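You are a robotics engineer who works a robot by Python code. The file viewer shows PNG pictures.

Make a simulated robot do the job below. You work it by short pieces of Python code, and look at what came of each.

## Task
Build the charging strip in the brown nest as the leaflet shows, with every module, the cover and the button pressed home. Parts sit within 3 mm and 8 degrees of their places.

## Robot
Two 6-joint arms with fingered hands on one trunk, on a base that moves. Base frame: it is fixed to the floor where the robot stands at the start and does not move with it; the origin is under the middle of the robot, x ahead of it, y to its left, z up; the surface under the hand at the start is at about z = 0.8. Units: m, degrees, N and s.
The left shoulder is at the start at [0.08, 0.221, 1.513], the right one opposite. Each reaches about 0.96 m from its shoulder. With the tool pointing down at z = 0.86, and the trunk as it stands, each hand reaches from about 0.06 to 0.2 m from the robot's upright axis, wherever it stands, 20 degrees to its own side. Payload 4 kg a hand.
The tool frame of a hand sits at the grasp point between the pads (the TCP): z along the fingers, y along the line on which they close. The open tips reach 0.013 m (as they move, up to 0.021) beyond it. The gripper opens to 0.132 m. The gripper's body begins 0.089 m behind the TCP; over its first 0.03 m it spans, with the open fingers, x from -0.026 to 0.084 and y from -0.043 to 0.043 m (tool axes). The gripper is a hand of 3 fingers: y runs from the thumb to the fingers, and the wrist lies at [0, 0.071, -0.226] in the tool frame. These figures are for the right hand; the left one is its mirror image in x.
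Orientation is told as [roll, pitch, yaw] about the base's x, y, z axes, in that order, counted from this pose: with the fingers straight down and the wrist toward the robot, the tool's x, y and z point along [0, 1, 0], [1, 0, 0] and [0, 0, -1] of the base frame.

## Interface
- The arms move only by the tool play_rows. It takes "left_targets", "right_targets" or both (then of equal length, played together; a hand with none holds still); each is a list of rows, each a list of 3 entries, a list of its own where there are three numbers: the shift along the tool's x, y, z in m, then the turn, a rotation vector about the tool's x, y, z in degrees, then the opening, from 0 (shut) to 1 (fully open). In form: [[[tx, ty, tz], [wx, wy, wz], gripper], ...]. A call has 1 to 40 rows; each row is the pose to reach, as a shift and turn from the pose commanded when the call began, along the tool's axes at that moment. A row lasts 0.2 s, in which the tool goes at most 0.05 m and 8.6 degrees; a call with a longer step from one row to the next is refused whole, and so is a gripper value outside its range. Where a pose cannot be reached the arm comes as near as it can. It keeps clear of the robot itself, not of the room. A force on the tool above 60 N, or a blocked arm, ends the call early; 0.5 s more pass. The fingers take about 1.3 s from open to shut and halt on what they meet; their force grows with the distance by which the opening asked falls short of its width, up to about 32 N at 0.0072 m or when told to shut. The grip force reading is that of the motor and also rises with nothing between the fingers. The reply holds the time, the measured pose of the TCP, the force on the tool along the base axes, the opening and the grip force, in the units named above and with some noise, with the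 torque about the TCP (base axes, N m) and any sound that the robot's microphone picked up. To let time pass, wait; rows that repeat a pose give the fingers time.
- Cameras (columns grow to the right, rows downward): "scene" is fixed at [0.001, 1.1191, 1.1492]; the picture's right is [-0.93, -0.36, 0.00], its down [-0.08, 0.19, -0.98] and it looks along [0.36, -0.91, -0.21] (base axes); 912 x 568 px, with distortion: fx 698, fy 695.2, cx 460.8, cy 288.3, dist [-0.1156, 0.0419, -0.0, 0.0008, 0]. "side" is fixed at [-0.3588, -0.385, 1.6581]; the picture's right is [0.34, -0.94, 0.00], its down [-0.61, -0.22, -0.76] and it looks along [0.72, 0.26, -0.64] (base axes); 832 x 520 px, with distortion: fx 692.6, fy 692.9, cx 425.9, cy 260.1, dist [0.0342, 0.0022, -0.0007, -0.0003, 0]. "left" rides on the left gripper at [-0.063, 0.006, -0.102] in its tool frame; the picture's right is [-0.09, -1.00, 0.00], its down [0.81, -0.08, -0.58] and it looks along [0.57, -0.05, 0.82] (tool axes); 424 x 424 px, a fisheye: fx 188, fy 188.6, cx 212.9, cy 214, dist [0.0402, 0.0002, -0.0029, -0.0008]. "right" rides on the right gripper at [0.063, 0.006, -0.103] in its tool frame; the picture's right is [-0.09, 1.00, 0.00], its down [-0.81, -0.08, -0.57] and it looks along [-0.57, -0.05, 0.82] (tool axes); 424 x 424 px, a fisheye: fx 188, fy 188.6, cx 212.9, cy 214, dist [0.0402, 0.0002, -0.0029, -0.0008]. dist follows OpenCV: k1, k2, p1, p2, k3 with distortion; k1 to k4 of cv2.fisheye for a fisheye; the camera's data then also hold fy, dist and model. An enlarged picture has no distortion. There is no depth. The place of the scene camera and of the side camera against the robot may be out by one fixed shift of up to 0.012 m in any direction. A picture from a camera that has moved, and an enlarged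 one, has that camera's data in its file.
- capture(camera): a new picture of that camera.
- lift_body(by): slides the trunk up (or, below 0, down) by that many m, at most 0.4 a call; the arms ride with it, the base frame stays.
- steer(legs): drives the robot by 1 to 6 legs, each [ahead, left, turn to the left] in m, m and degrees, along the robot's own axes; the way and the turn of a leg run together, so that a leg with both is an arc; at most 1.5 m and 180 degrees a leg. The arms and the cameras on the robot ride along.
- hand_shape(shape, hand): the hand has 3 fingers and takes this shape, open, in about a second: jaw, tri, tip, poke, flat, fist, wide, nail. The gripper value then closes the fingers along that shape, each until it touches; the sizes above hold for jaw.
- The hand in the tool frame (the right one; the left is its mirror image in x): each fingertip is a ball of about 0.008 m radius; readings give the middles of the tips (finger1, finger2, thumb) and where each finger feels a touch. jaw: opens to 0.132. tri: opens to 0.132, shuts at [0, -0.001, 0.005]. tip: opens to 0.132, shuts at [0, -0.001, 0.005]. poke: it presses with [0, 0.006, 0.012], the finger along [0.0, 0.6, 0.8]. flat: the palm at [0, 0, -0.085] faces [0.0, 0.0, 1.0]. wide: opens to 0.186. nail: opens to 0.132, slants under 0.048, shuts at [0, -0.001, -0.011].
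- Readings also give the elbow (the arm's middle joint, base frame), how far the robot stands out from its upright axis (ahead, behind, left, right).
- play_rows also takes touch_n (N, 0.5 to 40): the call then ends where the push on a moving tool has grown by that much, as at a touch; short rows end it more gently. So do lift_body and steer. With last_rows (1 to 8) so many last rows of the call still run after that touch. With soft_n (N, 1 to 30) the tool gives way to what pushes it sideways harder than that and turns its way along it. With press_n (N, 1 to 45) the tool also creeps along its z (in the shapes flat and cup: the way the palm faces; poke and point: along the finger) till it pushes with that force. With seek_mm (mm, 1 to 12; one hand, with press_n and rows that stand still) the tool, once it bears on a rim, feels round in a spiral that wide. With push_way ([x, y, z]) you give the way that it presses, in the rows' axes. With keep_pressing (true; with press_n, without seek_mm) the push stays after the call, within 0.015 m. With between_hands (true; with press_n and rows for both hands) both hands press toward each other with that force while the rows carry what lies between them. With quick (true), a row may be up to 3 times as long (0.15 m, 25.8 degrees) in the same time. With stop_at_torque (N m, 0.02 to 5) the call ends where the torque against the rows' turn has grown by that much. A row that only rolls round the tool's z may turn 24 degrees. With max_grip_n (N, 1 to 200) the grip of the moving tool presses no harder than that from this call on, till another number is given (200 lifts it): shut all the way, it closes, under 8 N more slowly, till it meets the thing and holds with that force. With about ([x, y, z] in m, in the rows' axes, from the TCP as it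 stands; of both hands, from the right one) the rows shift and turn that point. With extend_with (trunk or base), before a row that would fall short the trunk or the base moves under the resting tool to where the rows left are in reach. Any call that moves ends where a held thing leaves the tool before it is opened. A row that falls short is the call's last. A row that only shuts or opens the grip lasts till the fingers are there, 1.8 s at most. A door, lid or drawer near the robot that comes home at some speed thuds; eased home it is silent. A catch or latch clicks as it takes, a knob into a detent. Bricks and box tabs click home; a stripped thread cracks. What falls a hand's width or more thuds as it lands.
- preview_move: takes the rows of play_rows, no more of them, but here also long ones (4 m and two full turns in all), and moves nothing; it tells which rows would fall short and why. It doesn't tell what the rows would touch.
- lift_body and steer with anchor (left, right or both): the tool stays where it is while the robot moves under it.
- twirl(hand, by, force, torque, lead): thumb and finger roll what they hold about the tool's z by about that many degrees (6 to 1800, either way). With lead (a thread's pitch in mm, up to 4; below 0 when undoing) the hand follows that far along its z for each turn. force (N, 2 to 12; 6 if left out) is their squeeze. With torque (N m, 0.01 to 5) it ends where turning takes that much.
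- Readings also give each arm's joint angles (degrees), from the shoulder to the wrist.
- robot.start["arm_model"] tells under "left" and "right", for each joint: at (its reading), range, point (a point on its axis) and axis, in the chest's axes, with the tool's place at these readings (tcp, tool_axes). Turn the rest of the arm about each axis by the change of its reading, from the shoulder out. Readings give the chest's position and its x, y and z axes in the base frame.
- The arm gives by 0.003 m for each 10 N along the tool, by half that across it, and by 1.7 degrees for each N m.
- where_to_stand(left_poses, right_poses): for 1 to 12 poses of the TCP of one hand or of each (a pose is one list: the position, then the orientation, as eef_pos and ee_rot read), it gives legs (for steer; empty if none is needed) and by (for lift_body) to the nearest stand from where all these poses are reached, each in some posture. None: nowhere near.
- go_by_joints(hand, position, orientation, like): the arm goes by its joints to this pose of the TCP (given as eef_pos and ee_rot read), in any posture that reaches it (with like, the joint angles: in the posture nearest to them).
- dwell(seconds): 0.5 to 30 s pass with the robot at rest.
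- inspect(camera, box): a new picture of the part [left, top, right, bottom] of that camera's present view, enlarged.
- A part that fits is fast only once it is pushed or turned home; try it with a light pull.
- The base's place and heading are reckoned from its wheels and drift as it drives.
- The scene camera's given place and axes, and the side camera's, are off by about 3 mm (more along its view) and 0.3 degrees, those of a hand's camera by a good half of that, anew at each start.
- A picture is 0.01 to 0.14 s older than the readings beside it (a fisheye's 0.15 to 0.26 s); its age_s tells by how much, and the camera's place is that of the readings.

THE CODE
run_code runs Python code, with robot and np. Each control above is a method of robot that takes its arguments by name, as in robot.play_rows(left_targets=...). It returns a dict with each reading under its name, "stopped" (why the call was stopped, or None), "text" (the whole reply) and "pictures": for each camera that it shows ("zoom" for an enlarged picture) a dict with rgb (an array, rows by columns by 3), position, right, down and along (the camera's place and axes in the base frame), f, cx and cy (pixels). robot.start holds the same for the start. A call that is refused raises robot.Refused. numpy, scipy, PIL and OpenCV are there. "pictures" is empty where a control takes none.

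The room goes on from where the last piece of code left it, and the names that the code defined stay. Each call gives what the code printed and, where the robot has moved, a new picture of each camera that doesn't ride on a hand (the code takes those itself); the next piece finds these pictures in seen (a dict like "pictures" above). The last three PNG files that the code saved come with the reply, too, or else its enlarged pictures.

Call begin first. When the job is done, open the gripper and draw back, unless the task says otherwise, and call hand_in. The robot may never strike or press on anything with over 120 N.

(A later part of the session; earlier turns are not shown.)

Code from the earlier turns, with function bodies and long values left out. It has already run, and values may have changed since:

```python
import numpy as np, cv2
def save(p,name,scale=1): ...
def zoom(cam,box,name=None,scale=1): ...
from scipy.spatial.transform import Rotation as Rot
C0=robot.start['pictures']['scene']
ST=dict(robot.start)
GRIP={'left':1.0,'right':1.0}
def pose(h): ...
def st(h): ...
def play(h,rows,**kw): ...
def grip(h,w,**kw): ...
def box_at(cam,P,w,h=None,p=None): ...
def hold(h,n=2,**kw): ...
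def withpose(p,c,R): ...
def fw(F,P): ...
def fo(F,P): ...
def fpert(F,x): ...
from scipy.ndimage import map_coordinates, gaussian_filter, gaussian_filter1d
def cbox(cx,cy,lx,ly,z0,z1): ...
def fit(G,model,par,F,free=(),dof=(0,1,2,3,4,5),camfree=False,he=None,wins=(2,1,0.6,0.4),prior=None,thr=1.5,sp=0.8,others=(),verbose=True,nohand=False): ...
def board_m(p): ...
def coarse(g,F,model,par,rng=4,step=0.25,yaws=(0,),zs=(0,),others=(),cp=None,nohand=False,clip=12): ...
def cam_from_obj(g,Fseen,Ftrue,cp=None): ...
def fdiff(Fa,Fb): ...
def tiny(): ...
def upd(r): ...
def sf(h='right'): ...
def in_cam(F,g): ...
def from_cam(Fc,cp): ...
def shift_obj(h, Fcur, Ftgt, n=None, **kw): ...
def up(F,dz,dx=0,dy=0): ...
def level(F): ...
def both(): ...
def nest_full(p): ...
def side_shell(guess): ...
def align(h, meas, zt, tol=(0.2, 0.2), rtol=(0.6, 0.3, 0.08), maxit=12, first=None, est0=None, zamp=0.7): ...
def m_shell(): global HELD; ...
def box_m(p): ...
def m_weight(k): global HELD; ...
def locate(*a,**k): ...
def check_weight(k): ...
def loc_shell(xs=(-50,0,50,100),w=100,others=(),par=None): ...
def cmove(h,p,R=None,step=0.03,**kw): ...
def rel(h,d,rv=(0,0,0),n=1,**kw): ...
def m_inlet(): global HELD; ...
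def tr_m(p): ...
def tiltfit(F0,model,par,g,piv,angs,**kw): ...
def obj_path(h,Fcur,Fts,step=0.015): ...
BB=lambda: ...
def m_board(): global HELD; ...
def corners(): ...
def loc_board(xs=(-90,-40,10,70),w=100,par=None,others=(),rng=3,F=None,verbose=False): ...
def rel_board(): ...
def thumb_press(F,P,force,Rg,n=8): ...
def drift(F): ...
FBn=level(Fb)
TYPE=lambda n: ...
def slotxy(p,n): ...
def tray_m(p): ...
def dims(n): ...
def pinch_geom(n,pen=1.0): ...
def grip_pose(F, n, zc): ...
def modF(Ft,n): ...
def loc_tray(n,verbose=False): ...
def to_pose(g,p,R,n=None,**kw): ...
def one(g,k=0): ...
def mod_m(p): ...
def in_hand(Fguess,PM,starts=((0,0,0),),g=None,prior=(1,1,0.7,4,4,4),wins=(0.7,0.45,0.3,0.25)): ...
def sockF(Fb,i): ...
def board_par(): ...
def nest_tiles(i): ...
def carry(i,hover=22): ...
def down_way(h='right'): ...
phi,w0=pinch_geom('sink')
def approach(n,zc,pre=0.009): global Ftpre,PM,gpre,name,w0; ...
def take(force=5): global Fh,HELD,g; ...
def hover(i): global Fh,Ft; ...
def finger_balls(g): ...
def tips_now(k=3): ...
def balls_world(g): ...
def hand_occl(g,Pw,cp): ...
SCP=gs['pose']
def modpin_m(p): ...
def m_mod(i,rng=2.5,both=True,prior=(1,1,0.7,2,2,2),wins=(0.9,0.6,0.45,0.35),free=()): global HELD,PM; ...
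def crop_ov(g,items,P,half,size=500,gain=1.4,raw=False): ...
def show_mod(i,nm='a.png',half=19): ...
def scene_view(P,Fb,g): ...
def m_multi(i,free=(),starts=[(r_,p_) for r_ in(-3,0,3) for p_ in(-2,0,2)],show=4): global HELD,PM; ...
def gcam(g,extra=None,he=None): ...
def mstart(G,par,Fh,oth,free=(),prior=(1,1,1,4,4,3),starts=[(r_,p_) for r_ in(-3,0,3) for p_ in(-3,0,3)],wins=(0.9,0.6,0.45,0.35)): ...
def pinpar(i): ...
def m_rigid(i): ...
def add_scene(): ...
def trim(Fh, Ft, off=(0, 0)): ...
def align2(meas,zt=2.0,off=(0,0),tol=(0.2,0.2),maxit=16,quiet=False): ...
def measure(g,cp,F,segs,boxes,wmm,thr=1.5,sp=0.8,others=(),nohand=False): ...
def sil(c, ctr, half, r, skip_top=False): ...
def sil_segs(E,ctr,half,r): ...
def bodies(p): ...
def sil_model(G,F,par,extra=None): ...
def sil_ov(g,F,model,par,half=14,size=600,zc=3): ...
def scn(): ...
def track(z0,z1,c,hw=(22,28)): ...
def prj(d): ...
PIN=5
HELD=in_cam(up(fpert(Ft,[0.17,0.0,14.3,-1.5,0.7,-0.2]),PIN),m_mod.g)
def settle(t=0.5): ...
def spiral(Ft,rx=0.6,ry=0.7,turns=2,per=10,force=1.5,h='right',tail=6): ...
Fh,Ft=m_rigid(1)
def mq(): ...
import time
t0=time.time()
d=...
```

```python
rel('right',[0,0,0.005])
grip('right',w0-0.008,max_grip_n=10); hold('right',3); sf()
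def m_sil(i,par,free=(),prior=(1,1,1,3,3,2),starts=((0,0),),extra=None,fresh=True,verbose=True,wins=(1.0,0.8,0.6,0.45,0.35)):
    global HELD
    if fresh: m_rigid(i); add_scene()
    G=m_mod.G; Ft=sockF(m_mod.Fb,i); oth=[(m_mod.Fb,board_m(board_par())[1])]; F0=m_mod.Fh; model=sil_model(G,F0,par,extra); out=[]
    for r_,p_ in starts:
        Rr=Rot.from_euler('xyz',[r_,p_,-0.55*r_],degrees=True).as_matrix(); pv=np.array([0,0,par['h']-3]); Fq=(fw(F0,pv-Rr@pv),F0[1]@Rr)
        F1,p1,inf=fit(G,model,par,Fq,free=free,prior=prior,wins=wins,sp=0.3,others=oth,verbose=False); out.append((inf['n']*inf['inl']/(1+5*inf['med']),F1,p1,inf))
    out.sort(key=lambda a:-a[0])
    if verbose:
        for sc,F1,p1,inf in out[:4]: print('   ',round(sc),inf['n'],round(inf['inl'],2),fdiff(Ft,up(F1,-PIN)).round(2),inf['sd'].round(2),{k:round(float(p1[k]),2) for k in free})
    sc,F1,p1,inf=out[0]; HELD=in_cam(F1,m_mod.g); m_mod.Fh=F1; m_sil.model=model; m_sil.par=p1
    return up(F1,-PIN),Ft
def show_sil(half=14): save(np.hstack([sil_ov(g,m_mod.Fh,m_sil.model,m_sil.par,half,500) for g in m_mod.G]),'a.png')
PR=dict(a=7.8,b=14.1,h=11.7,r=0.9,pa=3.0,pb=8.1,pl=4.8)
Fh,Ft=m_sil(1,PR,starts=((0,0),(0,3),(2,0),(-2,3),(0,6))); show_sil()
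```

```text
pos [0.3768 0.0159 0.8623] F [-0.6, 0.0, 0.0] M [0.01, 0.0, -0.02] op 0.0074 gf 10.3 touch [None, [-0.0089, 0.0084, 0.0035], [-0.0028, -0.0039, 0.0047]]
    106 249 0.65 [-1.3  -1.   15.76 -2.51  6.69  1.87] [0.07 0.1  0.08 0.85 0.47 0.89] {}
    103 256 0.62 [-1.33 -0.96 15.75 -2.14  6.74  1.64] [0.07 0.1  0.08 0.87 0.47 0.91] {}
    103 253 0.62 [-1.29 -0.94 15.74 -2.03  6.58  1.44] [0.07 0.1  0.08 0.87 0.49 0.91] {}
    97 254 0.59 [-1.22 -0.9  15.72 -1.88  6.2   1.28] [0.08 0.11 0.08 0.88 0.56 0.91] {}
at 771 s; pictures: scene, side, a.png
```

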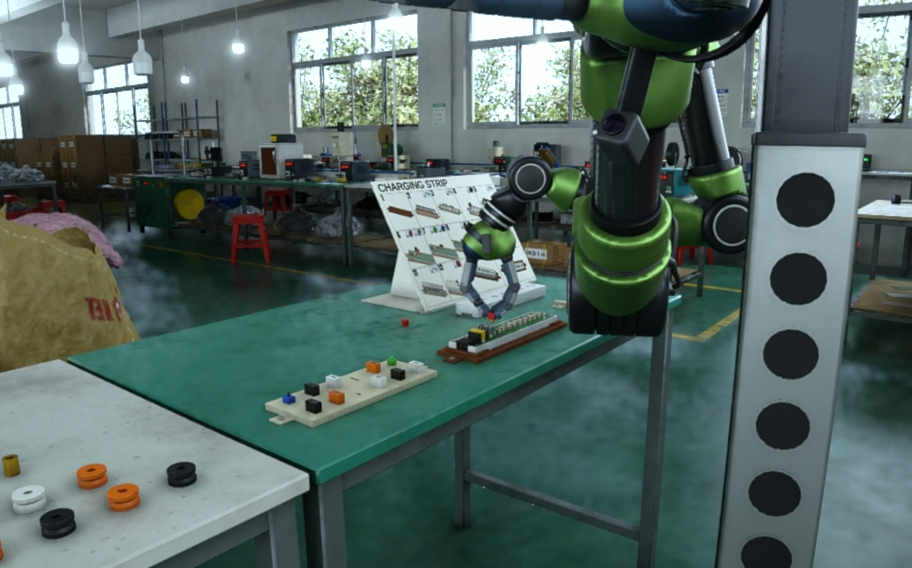

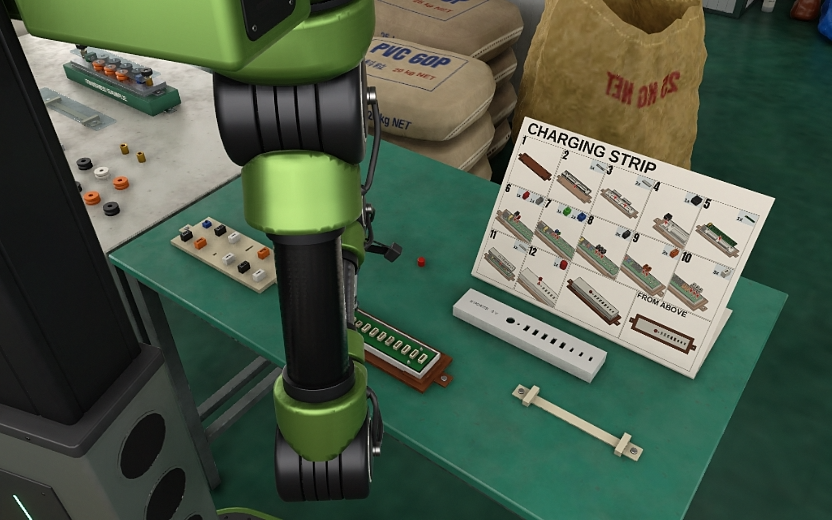

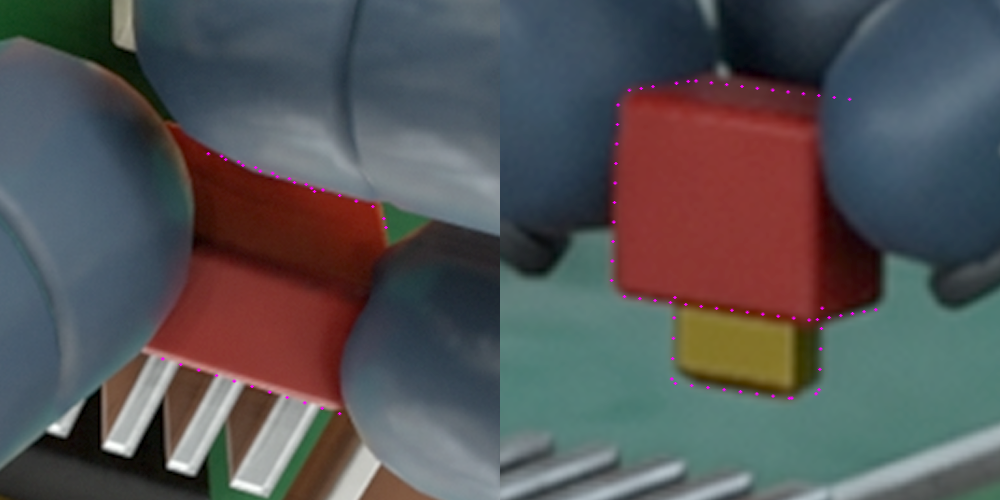

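```python
print(w0,ST['right_fingertips'])
grip('right',w0-0.006,max_grip_n=7); hold('right',3); sf(); print(ST['right_fingertips'])
Fh,Ft=m_sil(1,PR,starts=((0,0),(0,-3),(2,0),(2,-3),(0,-6))); show_sil()
```

```text
0.01139983711195963 [[0.0117, 0.0053, 0.0016], [-0.0119, 0.0128, 0.0051], [0.0002, -0.0106, 0.0037]]
  pos [0.3768 0.0159 0.8623] F [-0.5, 0.3, -0.8] M [0.05, -0.02, 0.01] op 0.0082 gf 6.8 touch [None, [-0.0093, 0.0077, 0.0039], [-0.0026, -0.0045, 0.0042]]
[[0.0117, 0.0082, 0.0031], [-0.0119, 0.0128, 0.0051], [-0.0002, -0.0108, 0.0031]]
    153 241 0.78 [-0.49  0.17 15.4  -2.22  3.18  2.22] [0.05 0.09 0.07 0.9  0.37 0.83] {}
    152 242 0.81 [-0.48  0.25 15.4  -1.77  3.16  1.72] [0.05 0.09 0.07 0.92 0.37 0.85] {}
    150 243 0.77 [-0.48  0.16 15.4  -2.26  3.12  2.16] [0.05 0.1  0.07 0.89 0.37 0.85] {}
    148 239 0.81 [-0.47  0.1  15.42 -1.38  3.17  1.6 ] [0.05 0.1  0.07 0.98 0.37 0.86] {}
at 774 s; pictures: scene, side, a.png
```

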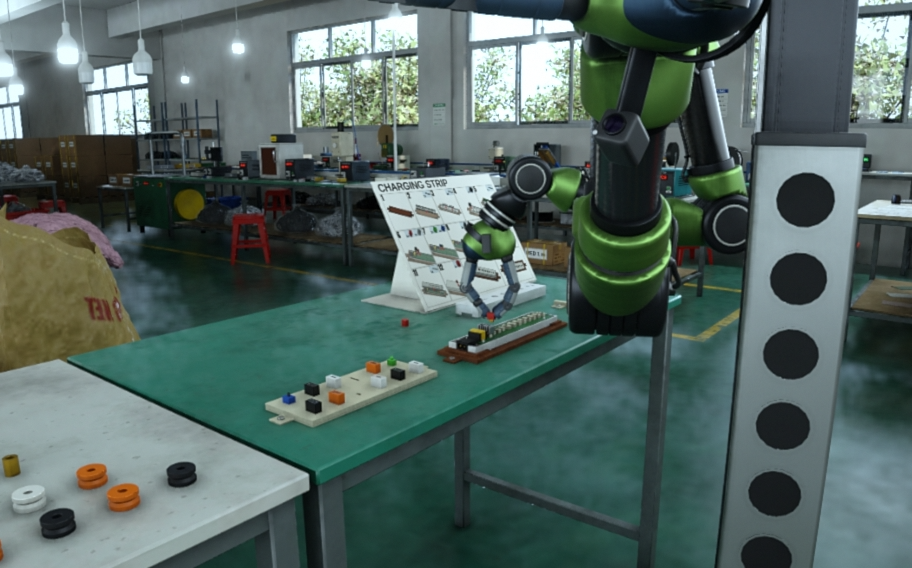

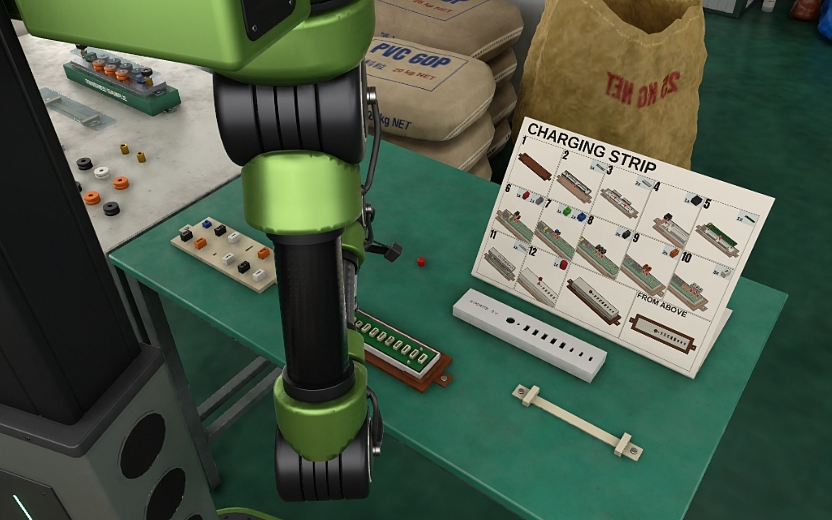

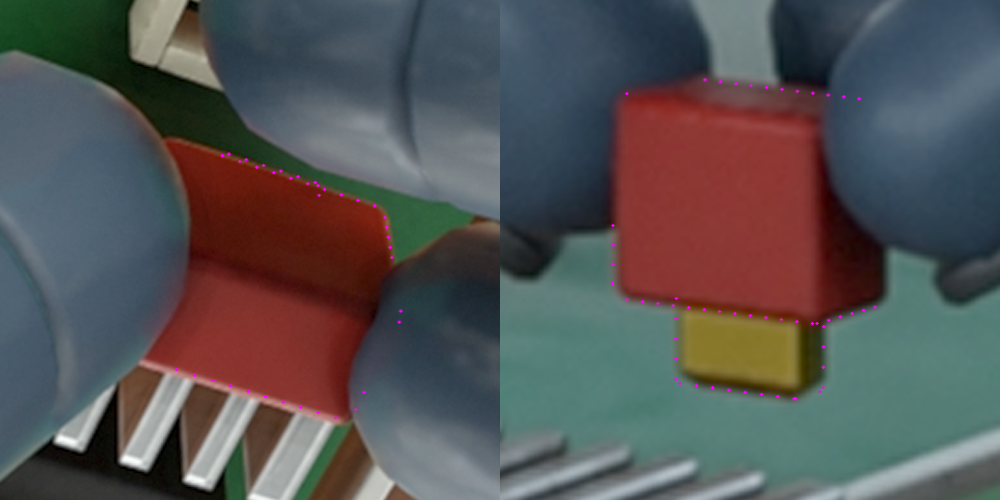

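```python
def peck(meas,D=2.6,zt=1.0,maxit=14,off=(0,0),lat=0.75,go=True):
    cmd=np.zeros(3); offs=[]; log=[]; last=None
    for it in range(maxit):
        Fh,Ft=meas(); d=fdiff(Ft,Fh); P=d[:3]-np.r_[off,0]; log.append(P.round(2).tolist())
        if last is None or np.linalg.norm(P-last)>0.1: offs.append(P-cmd)
        last=P; A=cmd+np.mean(offs,0)
        if 0.3<P[2]<1.6 and np.abs(P[:2]).max()<0.45 and np.linalg.norm(P[:2])*D/P[2]<=lat:
            T=np.r_[-P[:2]*D/P[2]*0.8,-D]; print('  peck from',d.round(2),'after',it+1,'aim est',A.round(2))
            if go: rel('right',Ft[1]@(T-A)*1e-3,n=1)
            return True
        T=np.r_[-0.5*(P-A)[:2]*(len(offs)>1),zt]; dp=T-A
        if np.linalg.norm(dp)<1.4:
            rel('right',[0,0,0.002]); cmd[2]+=2; dp[2]-=2
        rel('right',Ft[1]@dp*1e-3,n=int(np.ceil(np.linalg.norm(dp)/8))); cmd+=dp
    print('  no start',log); return False
Fe=fpert(Ft,[-0.48,0.2,15.4,-1.3,3.15,1.5]); HELD=in_cam(up(Fe,PIN),m_mod.g)
shift_obj('right',Fe,up(Ft,13))
Fh,Ft=m_sil(1,PR,starts=((0,0),(1.5,0),(-1.5,0)),prior=(1,1,1,1.5,2,1.5)); show_sil(); st('right')
```

```text
129 243 0.72 [-0.44  0.3  13.34 -0.57  0.09  0.75] [0.06 0.08 0.07 0.81 0.4  0.81] {}
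    127 239 0.7 [-0.43  0.4  13.35  0.18  0.07  0.2 ] [0.06 0.08 0.07 0.81 0.41 0.8 ] {}
    121 241 0.71 [-0.43  0.5  13.34  1.    0.04 -0.38] [0.06 0.09 0.07 0.84 0.42 0.81] {}
right [0.3773 0.018  0.8608] [0.3, -2.8, -168.7] F [-0.3, -0.1, 0.4] M [0.02, 0.02, 0.0] op 0.0082 gf 6.7 q [-26.3, -22.7, 0.0, 131.9, -9.7, -73.2, -165.3] ch [0.0362, 0.1277, 1.3734]
at 776 s; pictures: scene, side, a.png
```

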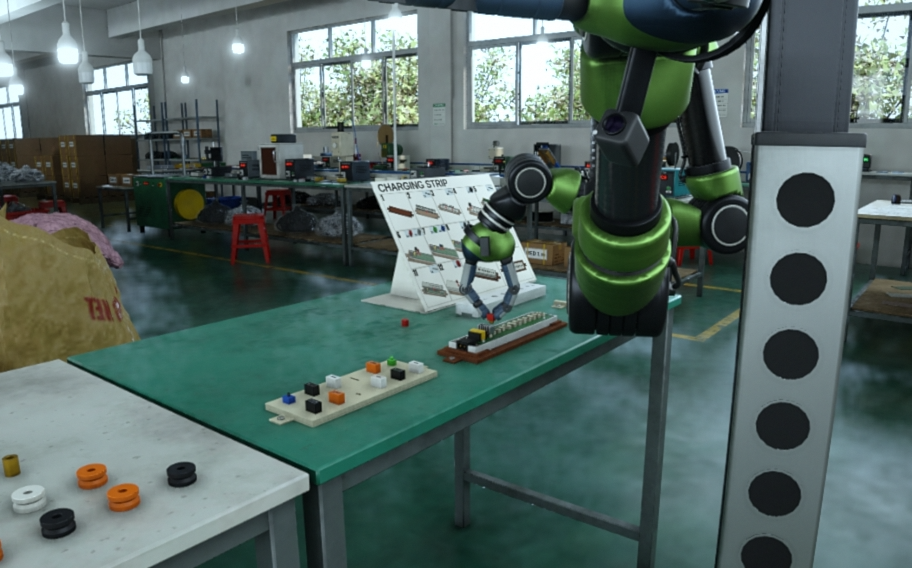

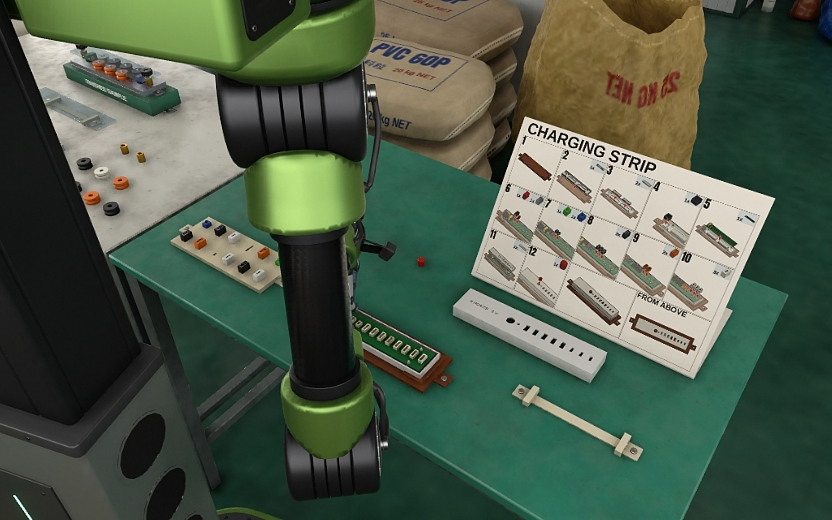

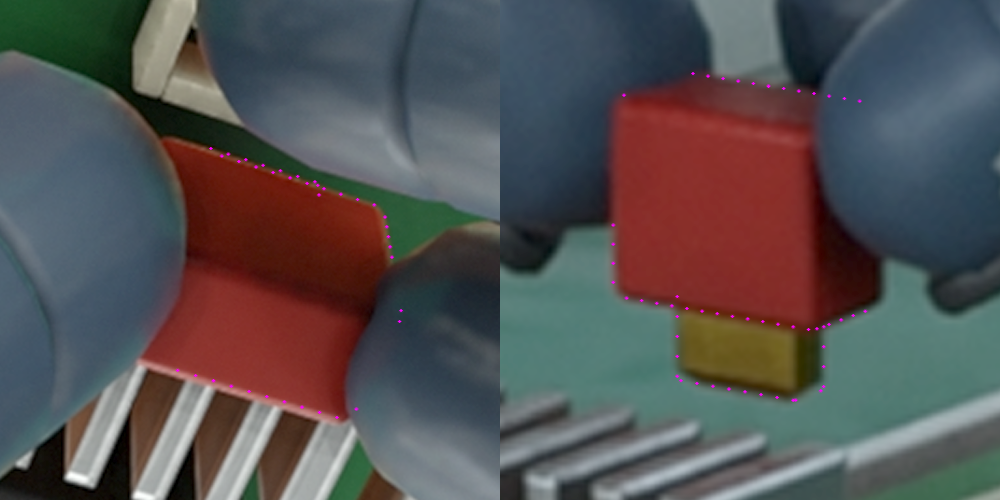

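```python
Fe=fpert(Ft,[-0.43,0.4,13.35,0.2,0.07,0.2]); HELD=in_cam(up(Fe,PIN),m_mod.g)
shift_obj('right',Fe,up(Ft,3.0))
ok=peck(lambda:m_rigid(1))
Fh,Ft=m_rigid(1); sf(); print('rigid',fdiff(Ft,Fh).round(2)); add_scene(); show_mod(1,half=17)
```

```text
peck from [ 0.06  0.06  1.54 -0.15 -0.31  0.16] after 11 aim est [-0.12 -0.13  1.05]
  pos [0.3775 0.0162 0.846 ] F [0.9, 0.5, 3.7] M [0.02, 0.01, 0.0] op 0.0084 gf 7.7 touch [None, [-0.009, 0.0086, 0.0042], [-0.003, -0.0043, 0.0037]]
rigid [-0.07  0.69 -1.22 -0.18 -0.22  0.21]
at 798 s; pictures: scene, side, a.png
```

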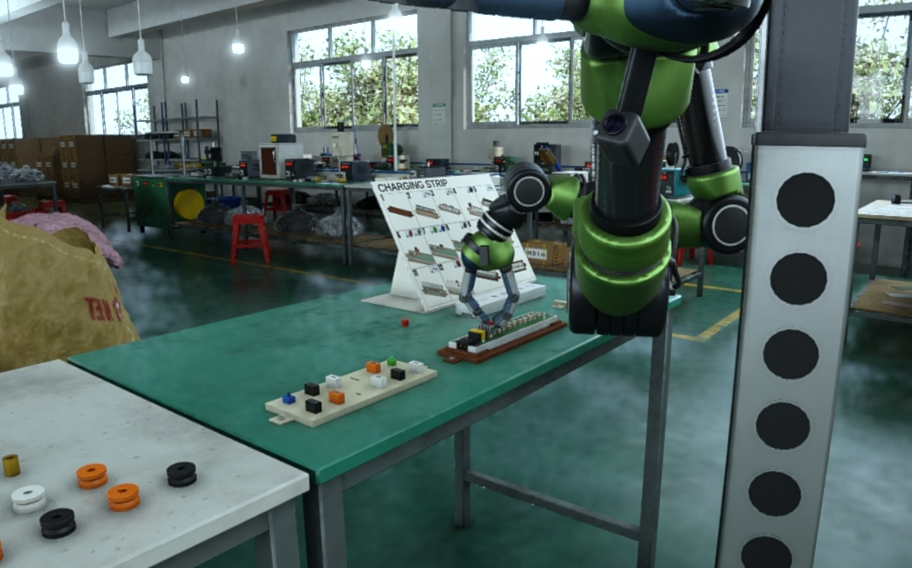

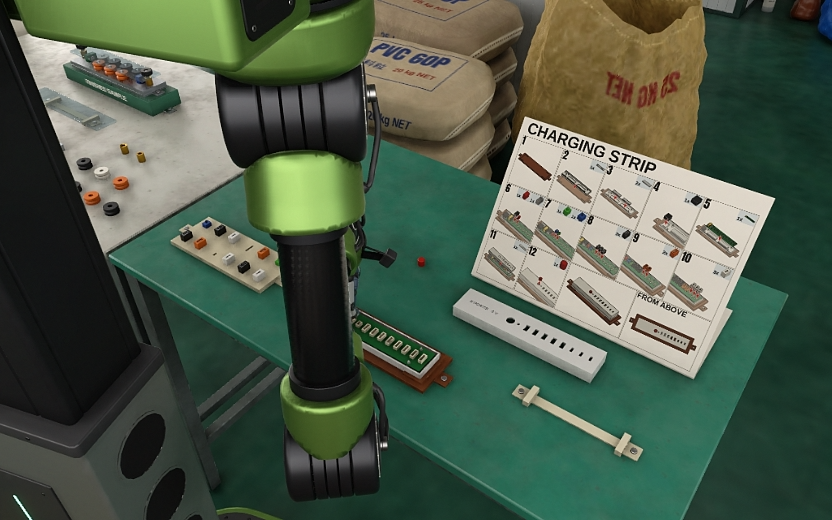

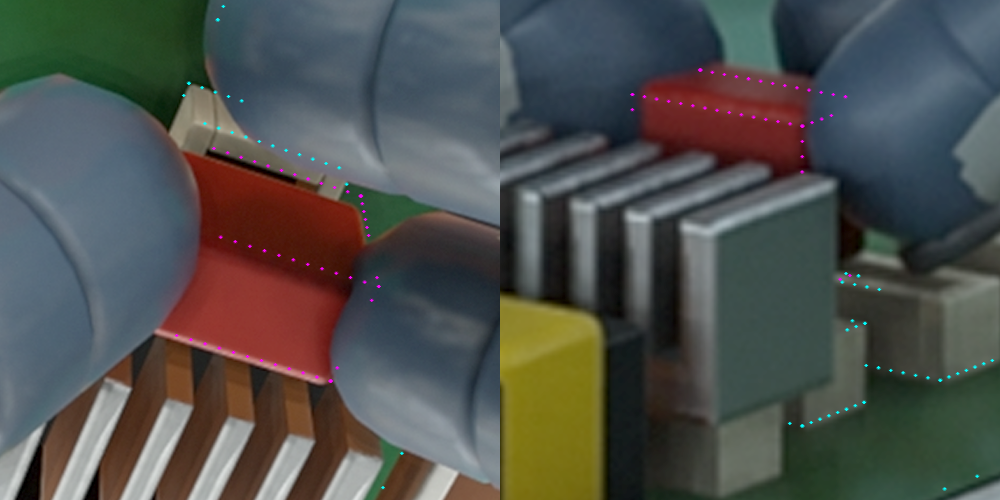

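```python
def sweep(Ft,amp=1.3,cyc=2,c=(0,0),force=1.3,dx=0,tail=2,h='right'):
    p,R=pose(h); rows=[]; ys=[0.5,1,0.5,0,-0.5,-1,-0.5,0]*cyc if amp>=2 else [1,0,-1,0]*cyc
    for k,y in enumerate(ys):
        d=Ft[1]@np.array([c[0]+dx*(k+1)/len(ys),c[1]+amp*y,0])*1e-3; rows.append([[float(x) for x in R.T@d],[0,0,0],GRIP[h]])
    rows+=[rows[-1]]*tail
    return play(h,rows,press_n=force,push_way=down_way(h))
rel('right',[0,0,0.0012]); sf()
z0=ST['right_eef_pos'][2]
for k in range(3):
    r=sweep(Ft,1.5,3,c=(0,-0.3 if k==0 else 0)); sf()
    if ST['right_eef_pos'][2]<z0-0.002: break
Fh,Ft=m_rigid(1); print('rigid',fdiff(Ft,Fh).round(2)); add_scene(); show_mod(1,half=17)
```

```text
pos [0.3771 0.0165 0.8464] F [-0.9, -0.2, 1.9] M [0.01, 0.03, 0.02] op 0.0084 gf 6.8 touch [None, [-0.0094, 0.0081, 0.0043], [-0.003, -0.0049, 0.0037]]
  pos [0.3764 0.0175 0.8473] F [0.2, -0.4, 1.1] M [-0.04, 0.02, -0.03] op 0.0084 gf 6.9 touch [None, [-0.0088, 0.0084, 0.0039], [-0.0022, -0.0049, 0.005]]
  pos [0.3763 0.018  0.8472] F [-0.3, -0.4, 1.3] M [0.01, 0.0, 0.01] op 0.0084 gf 7.5 touch [None, [-0.0085, 0.0082, 0.0038], [-0.0033, -0.005, 0.0042]]
  pos [0.3764 0.0177 0.8472] F [-0.2, 0.7, 1.2] M [0.02, -0.05, 0.0] op 0.0084 gf 7.2 touch [None, [-0.0083, 0.0081, 0.0035], [-0.0036, -0.0044, 0.0031]]
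rigid [ 0.13  0.46 -0.89 -0.21 -0.31  0.28]
at 809 s; pictures: scene, side, a.png
```

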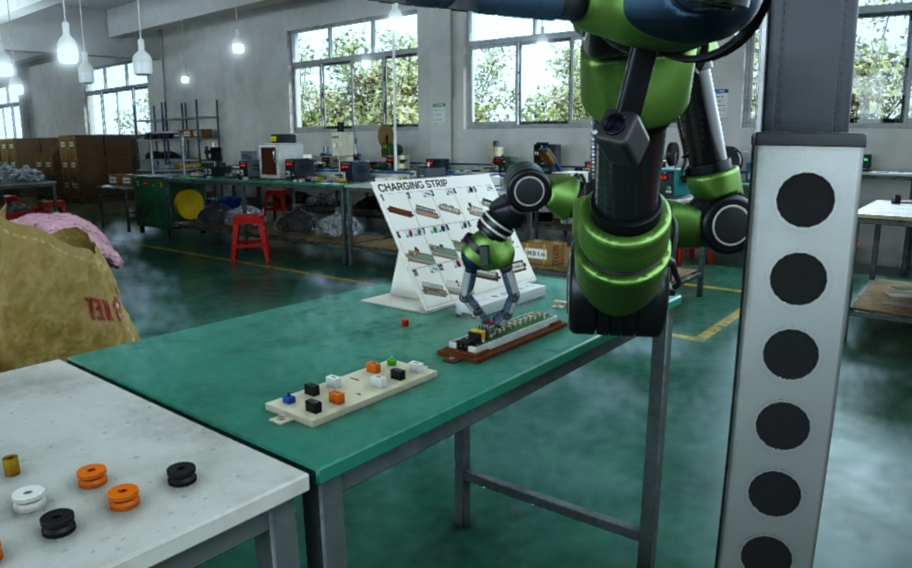

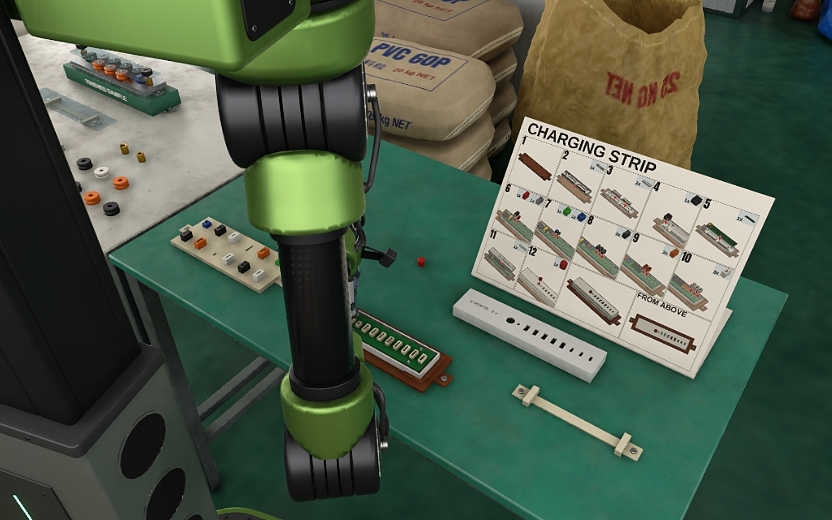

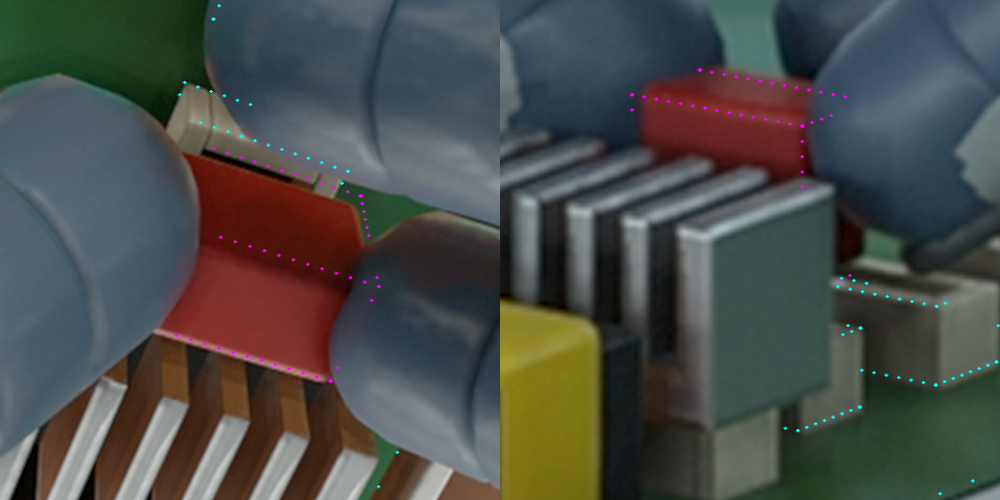

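```python
HELD0=HELD
def probe(dx,dy,force=1.3,n=5):
    p,R=pose('right'); d=R.T@(Ft[1]@np.array([dx,dy,0])*1e-3)
    play('right',[[[float(x) for x in d*min(1,(k+1)/2)],[0,0,0],GRIP['right']] for k in range(n)],press_n=force,push_way=down_way())
def msr(tag):
    Fh,Ft=m_sil(1,PR,prior=(1,1,1,3,3,2),verbose=False,starts=((0,0),(0,2))); hr=fdiff(Ft,up(from_cam(HELD0,gcam(m_mod.g)),-PIN))
    print(tag,'module',fdiff(Ft,Fh).round(2),'hand',hr[:3].round(2),'F',ST.get('right_mean force'))
    return crop_ov(m_mod.G[1],[],fw(Ft,[0,0,8]),14,400,raw=True),sil_ov(m_mod.G[0],m_mod.Fh,m_sil.model,PR,14,400)
ims=[msr('now')]
for dx,dy in((0,-1.8),(0,1.5),(1.3,0)):
    probe(dx,dy); ims.append(msr((dx,dy)))
save(np.vstack([np.hstack([a for a,b in ims]),np.hstack([b for a,b in ims])]),'a.png')
```

```text
now module [ 1.38  0.41 -0.17 -3.23 -7.01  0.03] hand [ 0.12  0.49 -0.87] F [-0.66, -0.03, 0.8]
(0, -1.8) module [  1.9    0.1   -0.13  -2.13 -10.32   1.06] hand [ 0.08 -0.59 -0.87] F [1.02, -0.26, 1.3]
(0, 1.5) module [  2.09   0.14  -0.15  -4.48 -11.44   2.83] hand [ 0.1   0.17 -0.91] F [-0.32, -0.23, 0.98]
(1.3, 0) module [  4.24   0.55  -0.21  -5.13 -16.29   3.3 ] hand [ 1.38  0.61 -1.41] F [-0.34, 0.53, 2.15]
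at 816 s; pictures: scene, side, a.png
```

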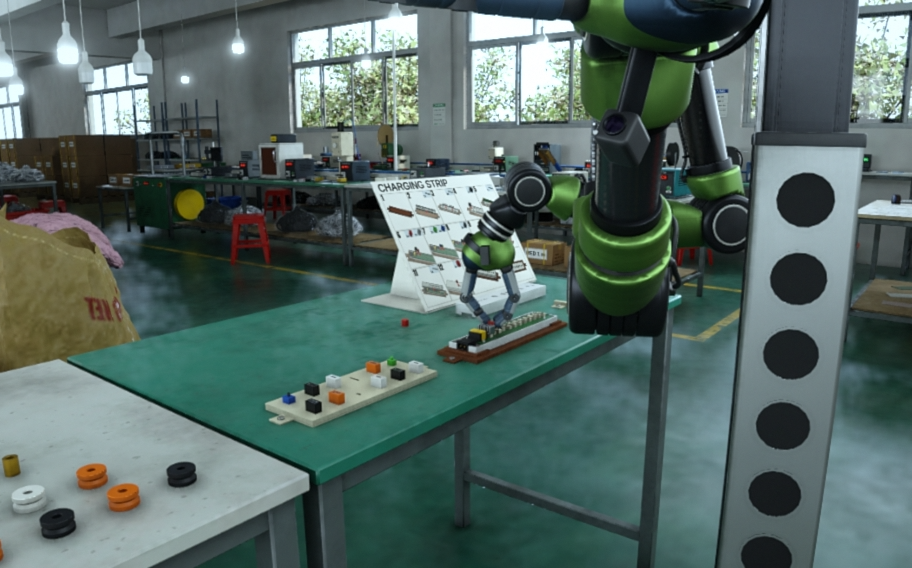

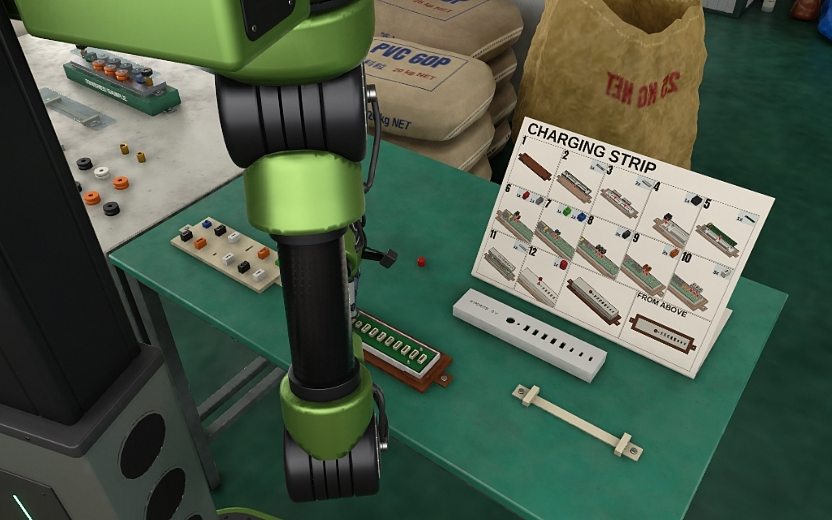

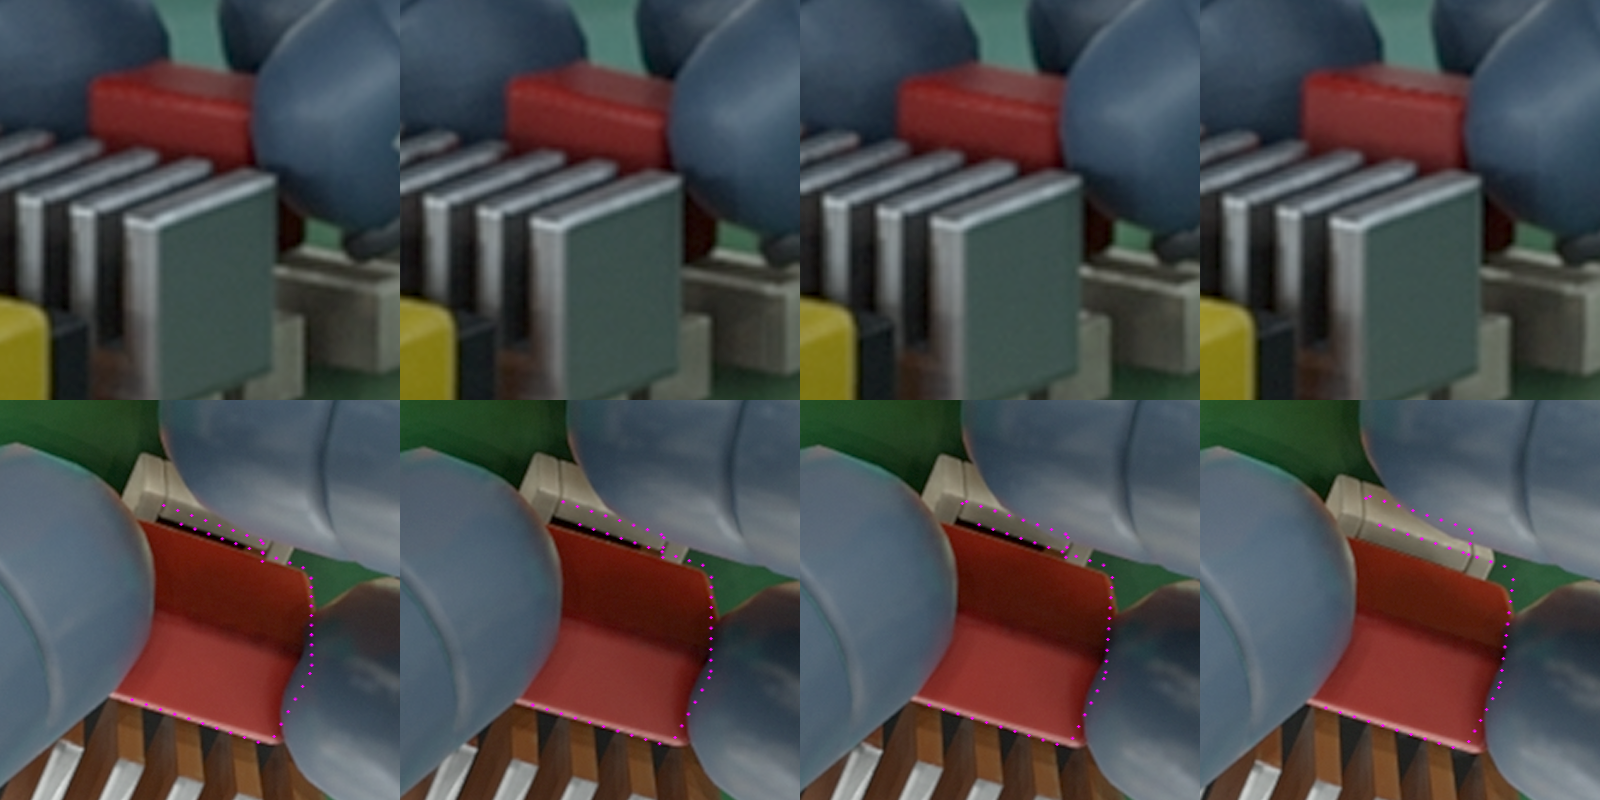

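```python
HELD=HELD0
rel('right',[0,0,0.0155],n=3)
def feat(G,fn):
    for g in G:
        z=g['z'][0]; rgb=gaussian_filter(np.asarray(z['rgb'],float),(0.7,0.7,0)); z['sm']=fn(rgb)
def chroma(rgb): return rgb/(rgb.sum(2,keepdims=True)+25)*420
Fh,Ft=m_rigid(1); add_scene(); print('rigid',fdiff(Ft,Fh).round(2)); F00=m_mod.Fh
ST5=((0,0),(0,3),(0,6),(2,3),(-2,3),(-2,6),(2,6))
m_sil(1,PR,starts=ST5,fresh=False)
m_mod.Fh=F00; feat(m_mod.G,chroma); Fh,Ft=m_sil(1,PR,starts=ST5,fresh=False); show_sil()
```

```text
rigid [ 1.12  0.27 13.69 -0.23 -0.27  0.21]
    123 242 0.74 [ 0.89  0.39 14.09  1.37  0.62  0.25] [0.06 0.12 0.07 1.02 0.41 0.82] {}
    121 239 0.73 [ 0.89  0.32 14.09  0.84  0.61  0.67] [0.06 0.12 0.07 1.03 0.42 0.83] {}
    120 238 0.74 [ 0.87  0.32 14.09  0.85  0.7   0.65] [0.05 0.12 0.07 1.04 0.39 0.82] {}
    117 235 0.71 [ 0.89  0.24 14.09  0.13  0.59  1.18] [0.06 0.11 0.07 1.1  0.42 0.85] {}
    126 229 0.74 [ 1.03  0.26 14.16 -0.21  0.36  0.84] [0.06 0.11 0.07 0.97 0.42 0.83] {}
    124 228 0.73 [ 1.    0.27 14.16 -0.15  0.54  0.81] [0.05 0.11 0.07 1.02 0.41 0.82] {}
    124 228 0.73 [ 1.01  0.27 14.16 -0.14  0.46  0.81] [0.06 0.11 0.07 1.01 0.41 0.83] {}
    122 228 0.74 [ 1.01  0.19 14.16 -0.75  0.46  1.27] [0.06 0.1  0.07 1.   0.42 0.85] {}
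at 818 s; pictures: scene, side, a.png
```

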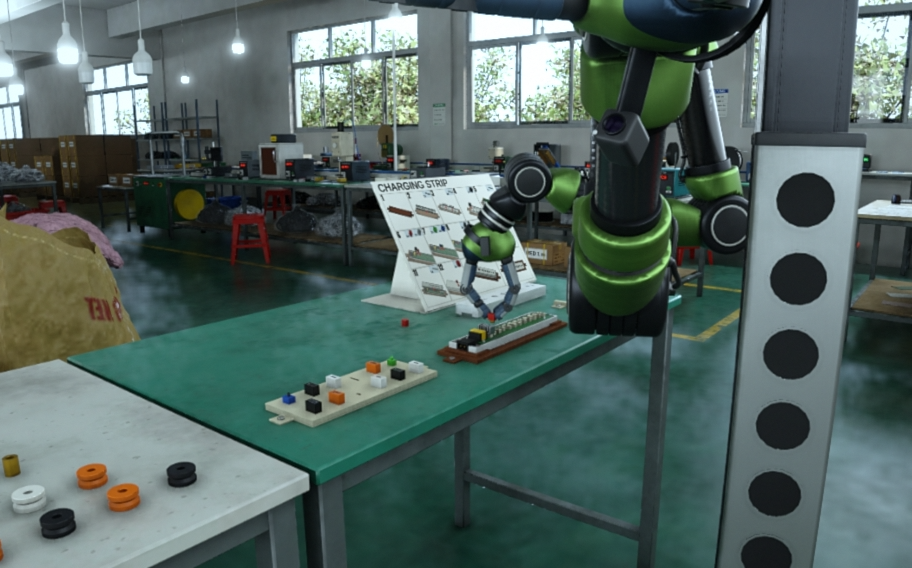

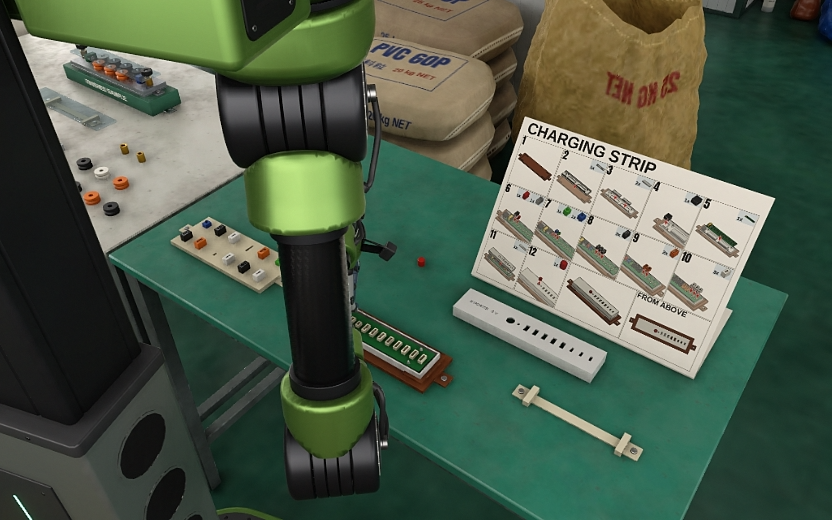

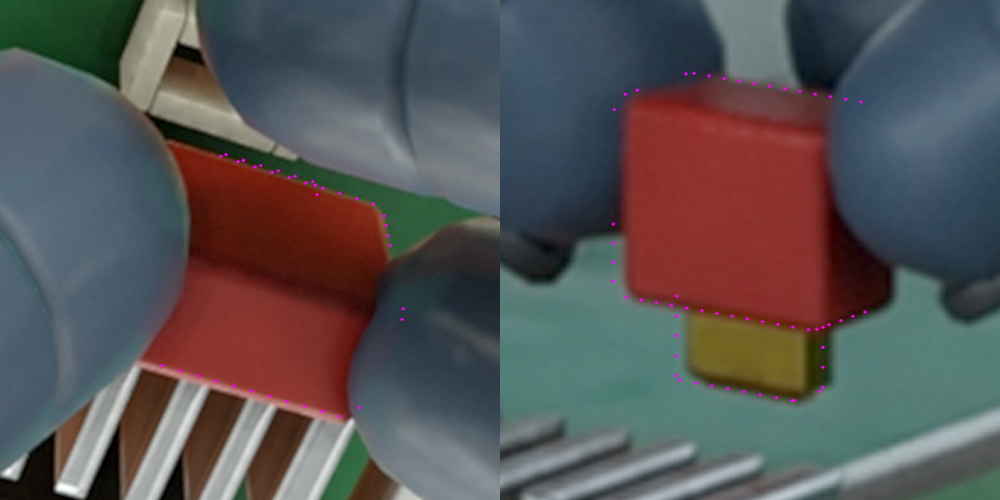

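```python
FSC=FBn  # board as last seen by the scene camera
def scene_view(P,Fb,g):
    global FSC
    Pn=fw(FBn,fo(Fb,P)); z=zoom('scene',box_at('scene',Pn,152,p=withpose(C0,*SCP)))
    gs=dict(h='scene',f=C0,z=[z]); B=balls_world(g)
    A=FSC[1]@Fb[1].T; B0=B.copy(); B0[:,:3]=FSC[0]+(B[:,:3]-Fb[0])@A.T; B0[:,3]+=0.002; gs.update(pose=SCP,balls=B0)
    oth=[((Pn,FBn[1]),[cbox(0,0,15,24,-6,19)])]
    F1,_=coarse(gs,FBn,board_m,board_par(),(0.01,1.6),0.1,others=oth)
    F1,_,inf=fit([gs],board_m,board_par(),F1,dof=(0,1,5),prior=(.5,.5,.1,.1,.1,.1),wins=(0.6,0.5,0.4),others=oth,verbose=False)
    FSC=F1; gs['inf']=inf; gs['pose']=cam_from_obj(gs,F1,Fb,cp=SCP)
    B[48:72,3]-=0.002; B[:48,3]-=0.0005; gs['balls']=B; return gs
m_mod.Fh=F00; m_mod.g['z'][0].pop('sm'); add_scene(); print('board in scene',fdiff(FBn,FSC).round(2),m_mod.G[1]['inf']['inl'])
m_sil(1,PR,starts=ST5,fresh=False)
m_mod.Fh=F00; feat(m_mod.G,chroma); Fh,Ft=m_sil(1,PR,starts=ST5,fresh=False)
m_mod.Fh=F00; m_sil(1,PR,starts=ST5[:2],fresh=False,free=('a','b','h','pb','pl')); show_sil()
```

```text
board in scene [-0.07 -1.23  0.    0.    0.    0.02] 0.7126969416126042
    152 247 0.81 [ 0.93  0.74 14.19  0.27  0.66  0.92] [0.06 0.08 0.07 0.9  0.42 0.85] {}
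    151 247 0.81 [ 0.91  0.73 14.19  0.24  0.75  0.93] [0.05 0.08 0.07 0.91 0.39 0.84] {}
    147 242 0.79 [ 0.93  0.81 14.18  0.82  0.64  0.45] [0.06 0.09 0.07 0.92 0.43 0.86] {}
    147 241 0.79 [ 0.91  0.81 14.19  0.81  0.74  0.44] [0.05 0.08 0.07 0.93 0.4  0.86] {}
    114 225 0.69 [ 0.99  0.5  14.18  0.59  0.6   0.41] [0.06 0.12 0.08 1.11 0.41 0.85] {}
    113 227 0.72 [ 1.02  0.43 14.2  -0.1   0.53  0.9 ] [0.06 0.13 0.08 1.16 0.41 0.89] {}
    113 227 0.71 [ 1.03  0.44 14.2  -0.08  0.44  0.88] [0.06 0.13 0.08 1.14 0.42 0.91] {}
    112 226 0.68 [ 1.01  0.5  14.18  0.59  0.52  0.42] [0.06 0.12 0.07 1.1  0.41 0.86] {}
    154 220 0.83 [ 1.07  0.44 14.18 -0.33  0.25 -0.01] [0.06 0.13 0.11 1.13 0.66 0.91] {'a': 7.95, 'b': 14.28, 'h': 11.62, 'pb': 8.5, 'pl': 4.61}
    154 219 0.84 [ 1.04  0.47 14.18 -0.24  0.46 -0.05] [0.06 0.16 0.11 1.21 0.66 0.9 ] {'a': 7.96, 'b': 14.3, 'h': 11.64, 'pb': 8.29, 'pl': 4.63}
at 818 s; pictures: a.png
```

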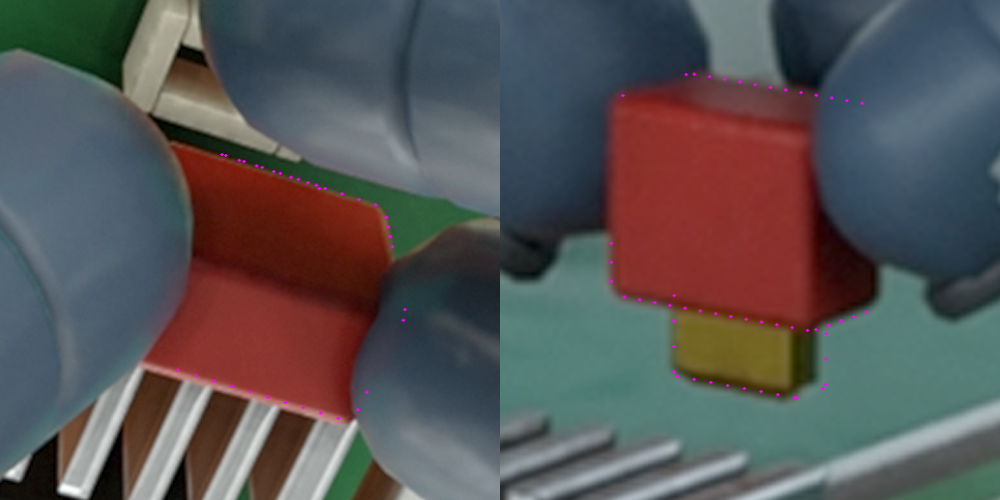

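```python
for g_ in m_mod.G: g_['z'][0].pop('sm',None)
m_mod.Fh=F00; Fh,Ft=m_sil(1,PR,starts=ST5[:4],fresh=False); show_sil()
def fz(n=3):
    r=hold('right',n+1); return r['right_mean force'][2]
def center(meas,zt=1.6,n=3):
    # bring the commanded pose (not the last landing) over the slot
    cmd=np.zeros(3); offs=[]
    for it in range(n):
        Fh,Ft=meas(); d=fdiff(Ft,Fh); offs.append(d[:3]-cmd); A=cmd+np.mean(offs,0); dp=np.array([0,0,zt+2.0*((n-1-it)%2)])-A
        rel('right',Ft[1]@dp*1e-3); cmd+=dp
    print('  centre offs',np.round(offs,2).tolist(),'rot',d[3:].round(1)); return Ft
def taps(Ft,n=6,zt=1.6,D=1.3,offs=None):
    cur=np.zeros(2); f0=fz(); log=[]
    for k in range(n):
        rel('right',[0,0,-(zt+D)*1e-3]); f=fz()-f0; log.append(round(f,1))
        if f<0.8:
            rel('right',[0,0,-0.0013]); f=fz()-f0; log.append(('deeper',round(f,1)))
            if f<1.4: print('  taps',log,'IN'); return True
            rel('right',[0,0,0.0013])
        o=np.array(offs[(k+1)%len(offs)]) if offs else cur
        rel('right',[0,0,(zt+D)*1e-3])
        if np.any(o!=cur): rel('right',Ft[1]@np.r_[o-cur,0]*1e-3); cur=o
    print('  taps',log); return False
shift_obj('right',Fh,up(Ft,3.0)); Ft=center(lambda:m_rigid(1))
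ok=taps(Ft,5); sf()
Fh,Ft=m_rigid(1); print('rigid',fdiff(Ft,Fh).round(2)); add_scene(); print(fdiff(FBn,FSC).round(2)); show_mod(1,'b.png',half=17)
```

```text
152 247 0.81 [ 0.93  0.74 14.19  0.27  0.66  0.92] [0.06 0.08 0.07 0.9  0.42 0.85] {}
    151 247 0.81 [ 0.91  0.73 14.19  0.24  0.75  0.93] [0.05 0.08 0.07 0.91 0.39 0.84] {}
    147 242 0.79 [ 0.93  0.81 14.18  0.82  0.64  0.45] [0.06 0.09 0.07 0.92 0.43 0.86] {}
    123 240 0.64 [ 1.84  0.78 14.24  0.17 -5.23  0.37] [0.08 0.11 0.06 0.94 0.74 0.84] {}
  centre offs [[-0.2, 0.13, 3.0], [0.23, 0.19, 3.29], [0.52, 0.21, 2.85]] rot [-0.1  0.3 -0.1]
  taps [2.4, 2.5, 2.4, 2.4, 2.3]
  pos [0.375  0.0177 0.847 ] F [0.1, 0.5, -0.7] M [0.01, -0.01, -0.01] op 0.0084 gf 7.6 touch [None, [-0.0085, 0.0081, 0.0039], [-0.0028, -0.0053, 0.0044]]
rigid [-0.48  0.23  1.18 -0.09  0.3   0.02]
[-0.05 -1.09  0.    0.    0.   -0.01]
at 835 s; pictures: scene, side, a.png, b.png
```

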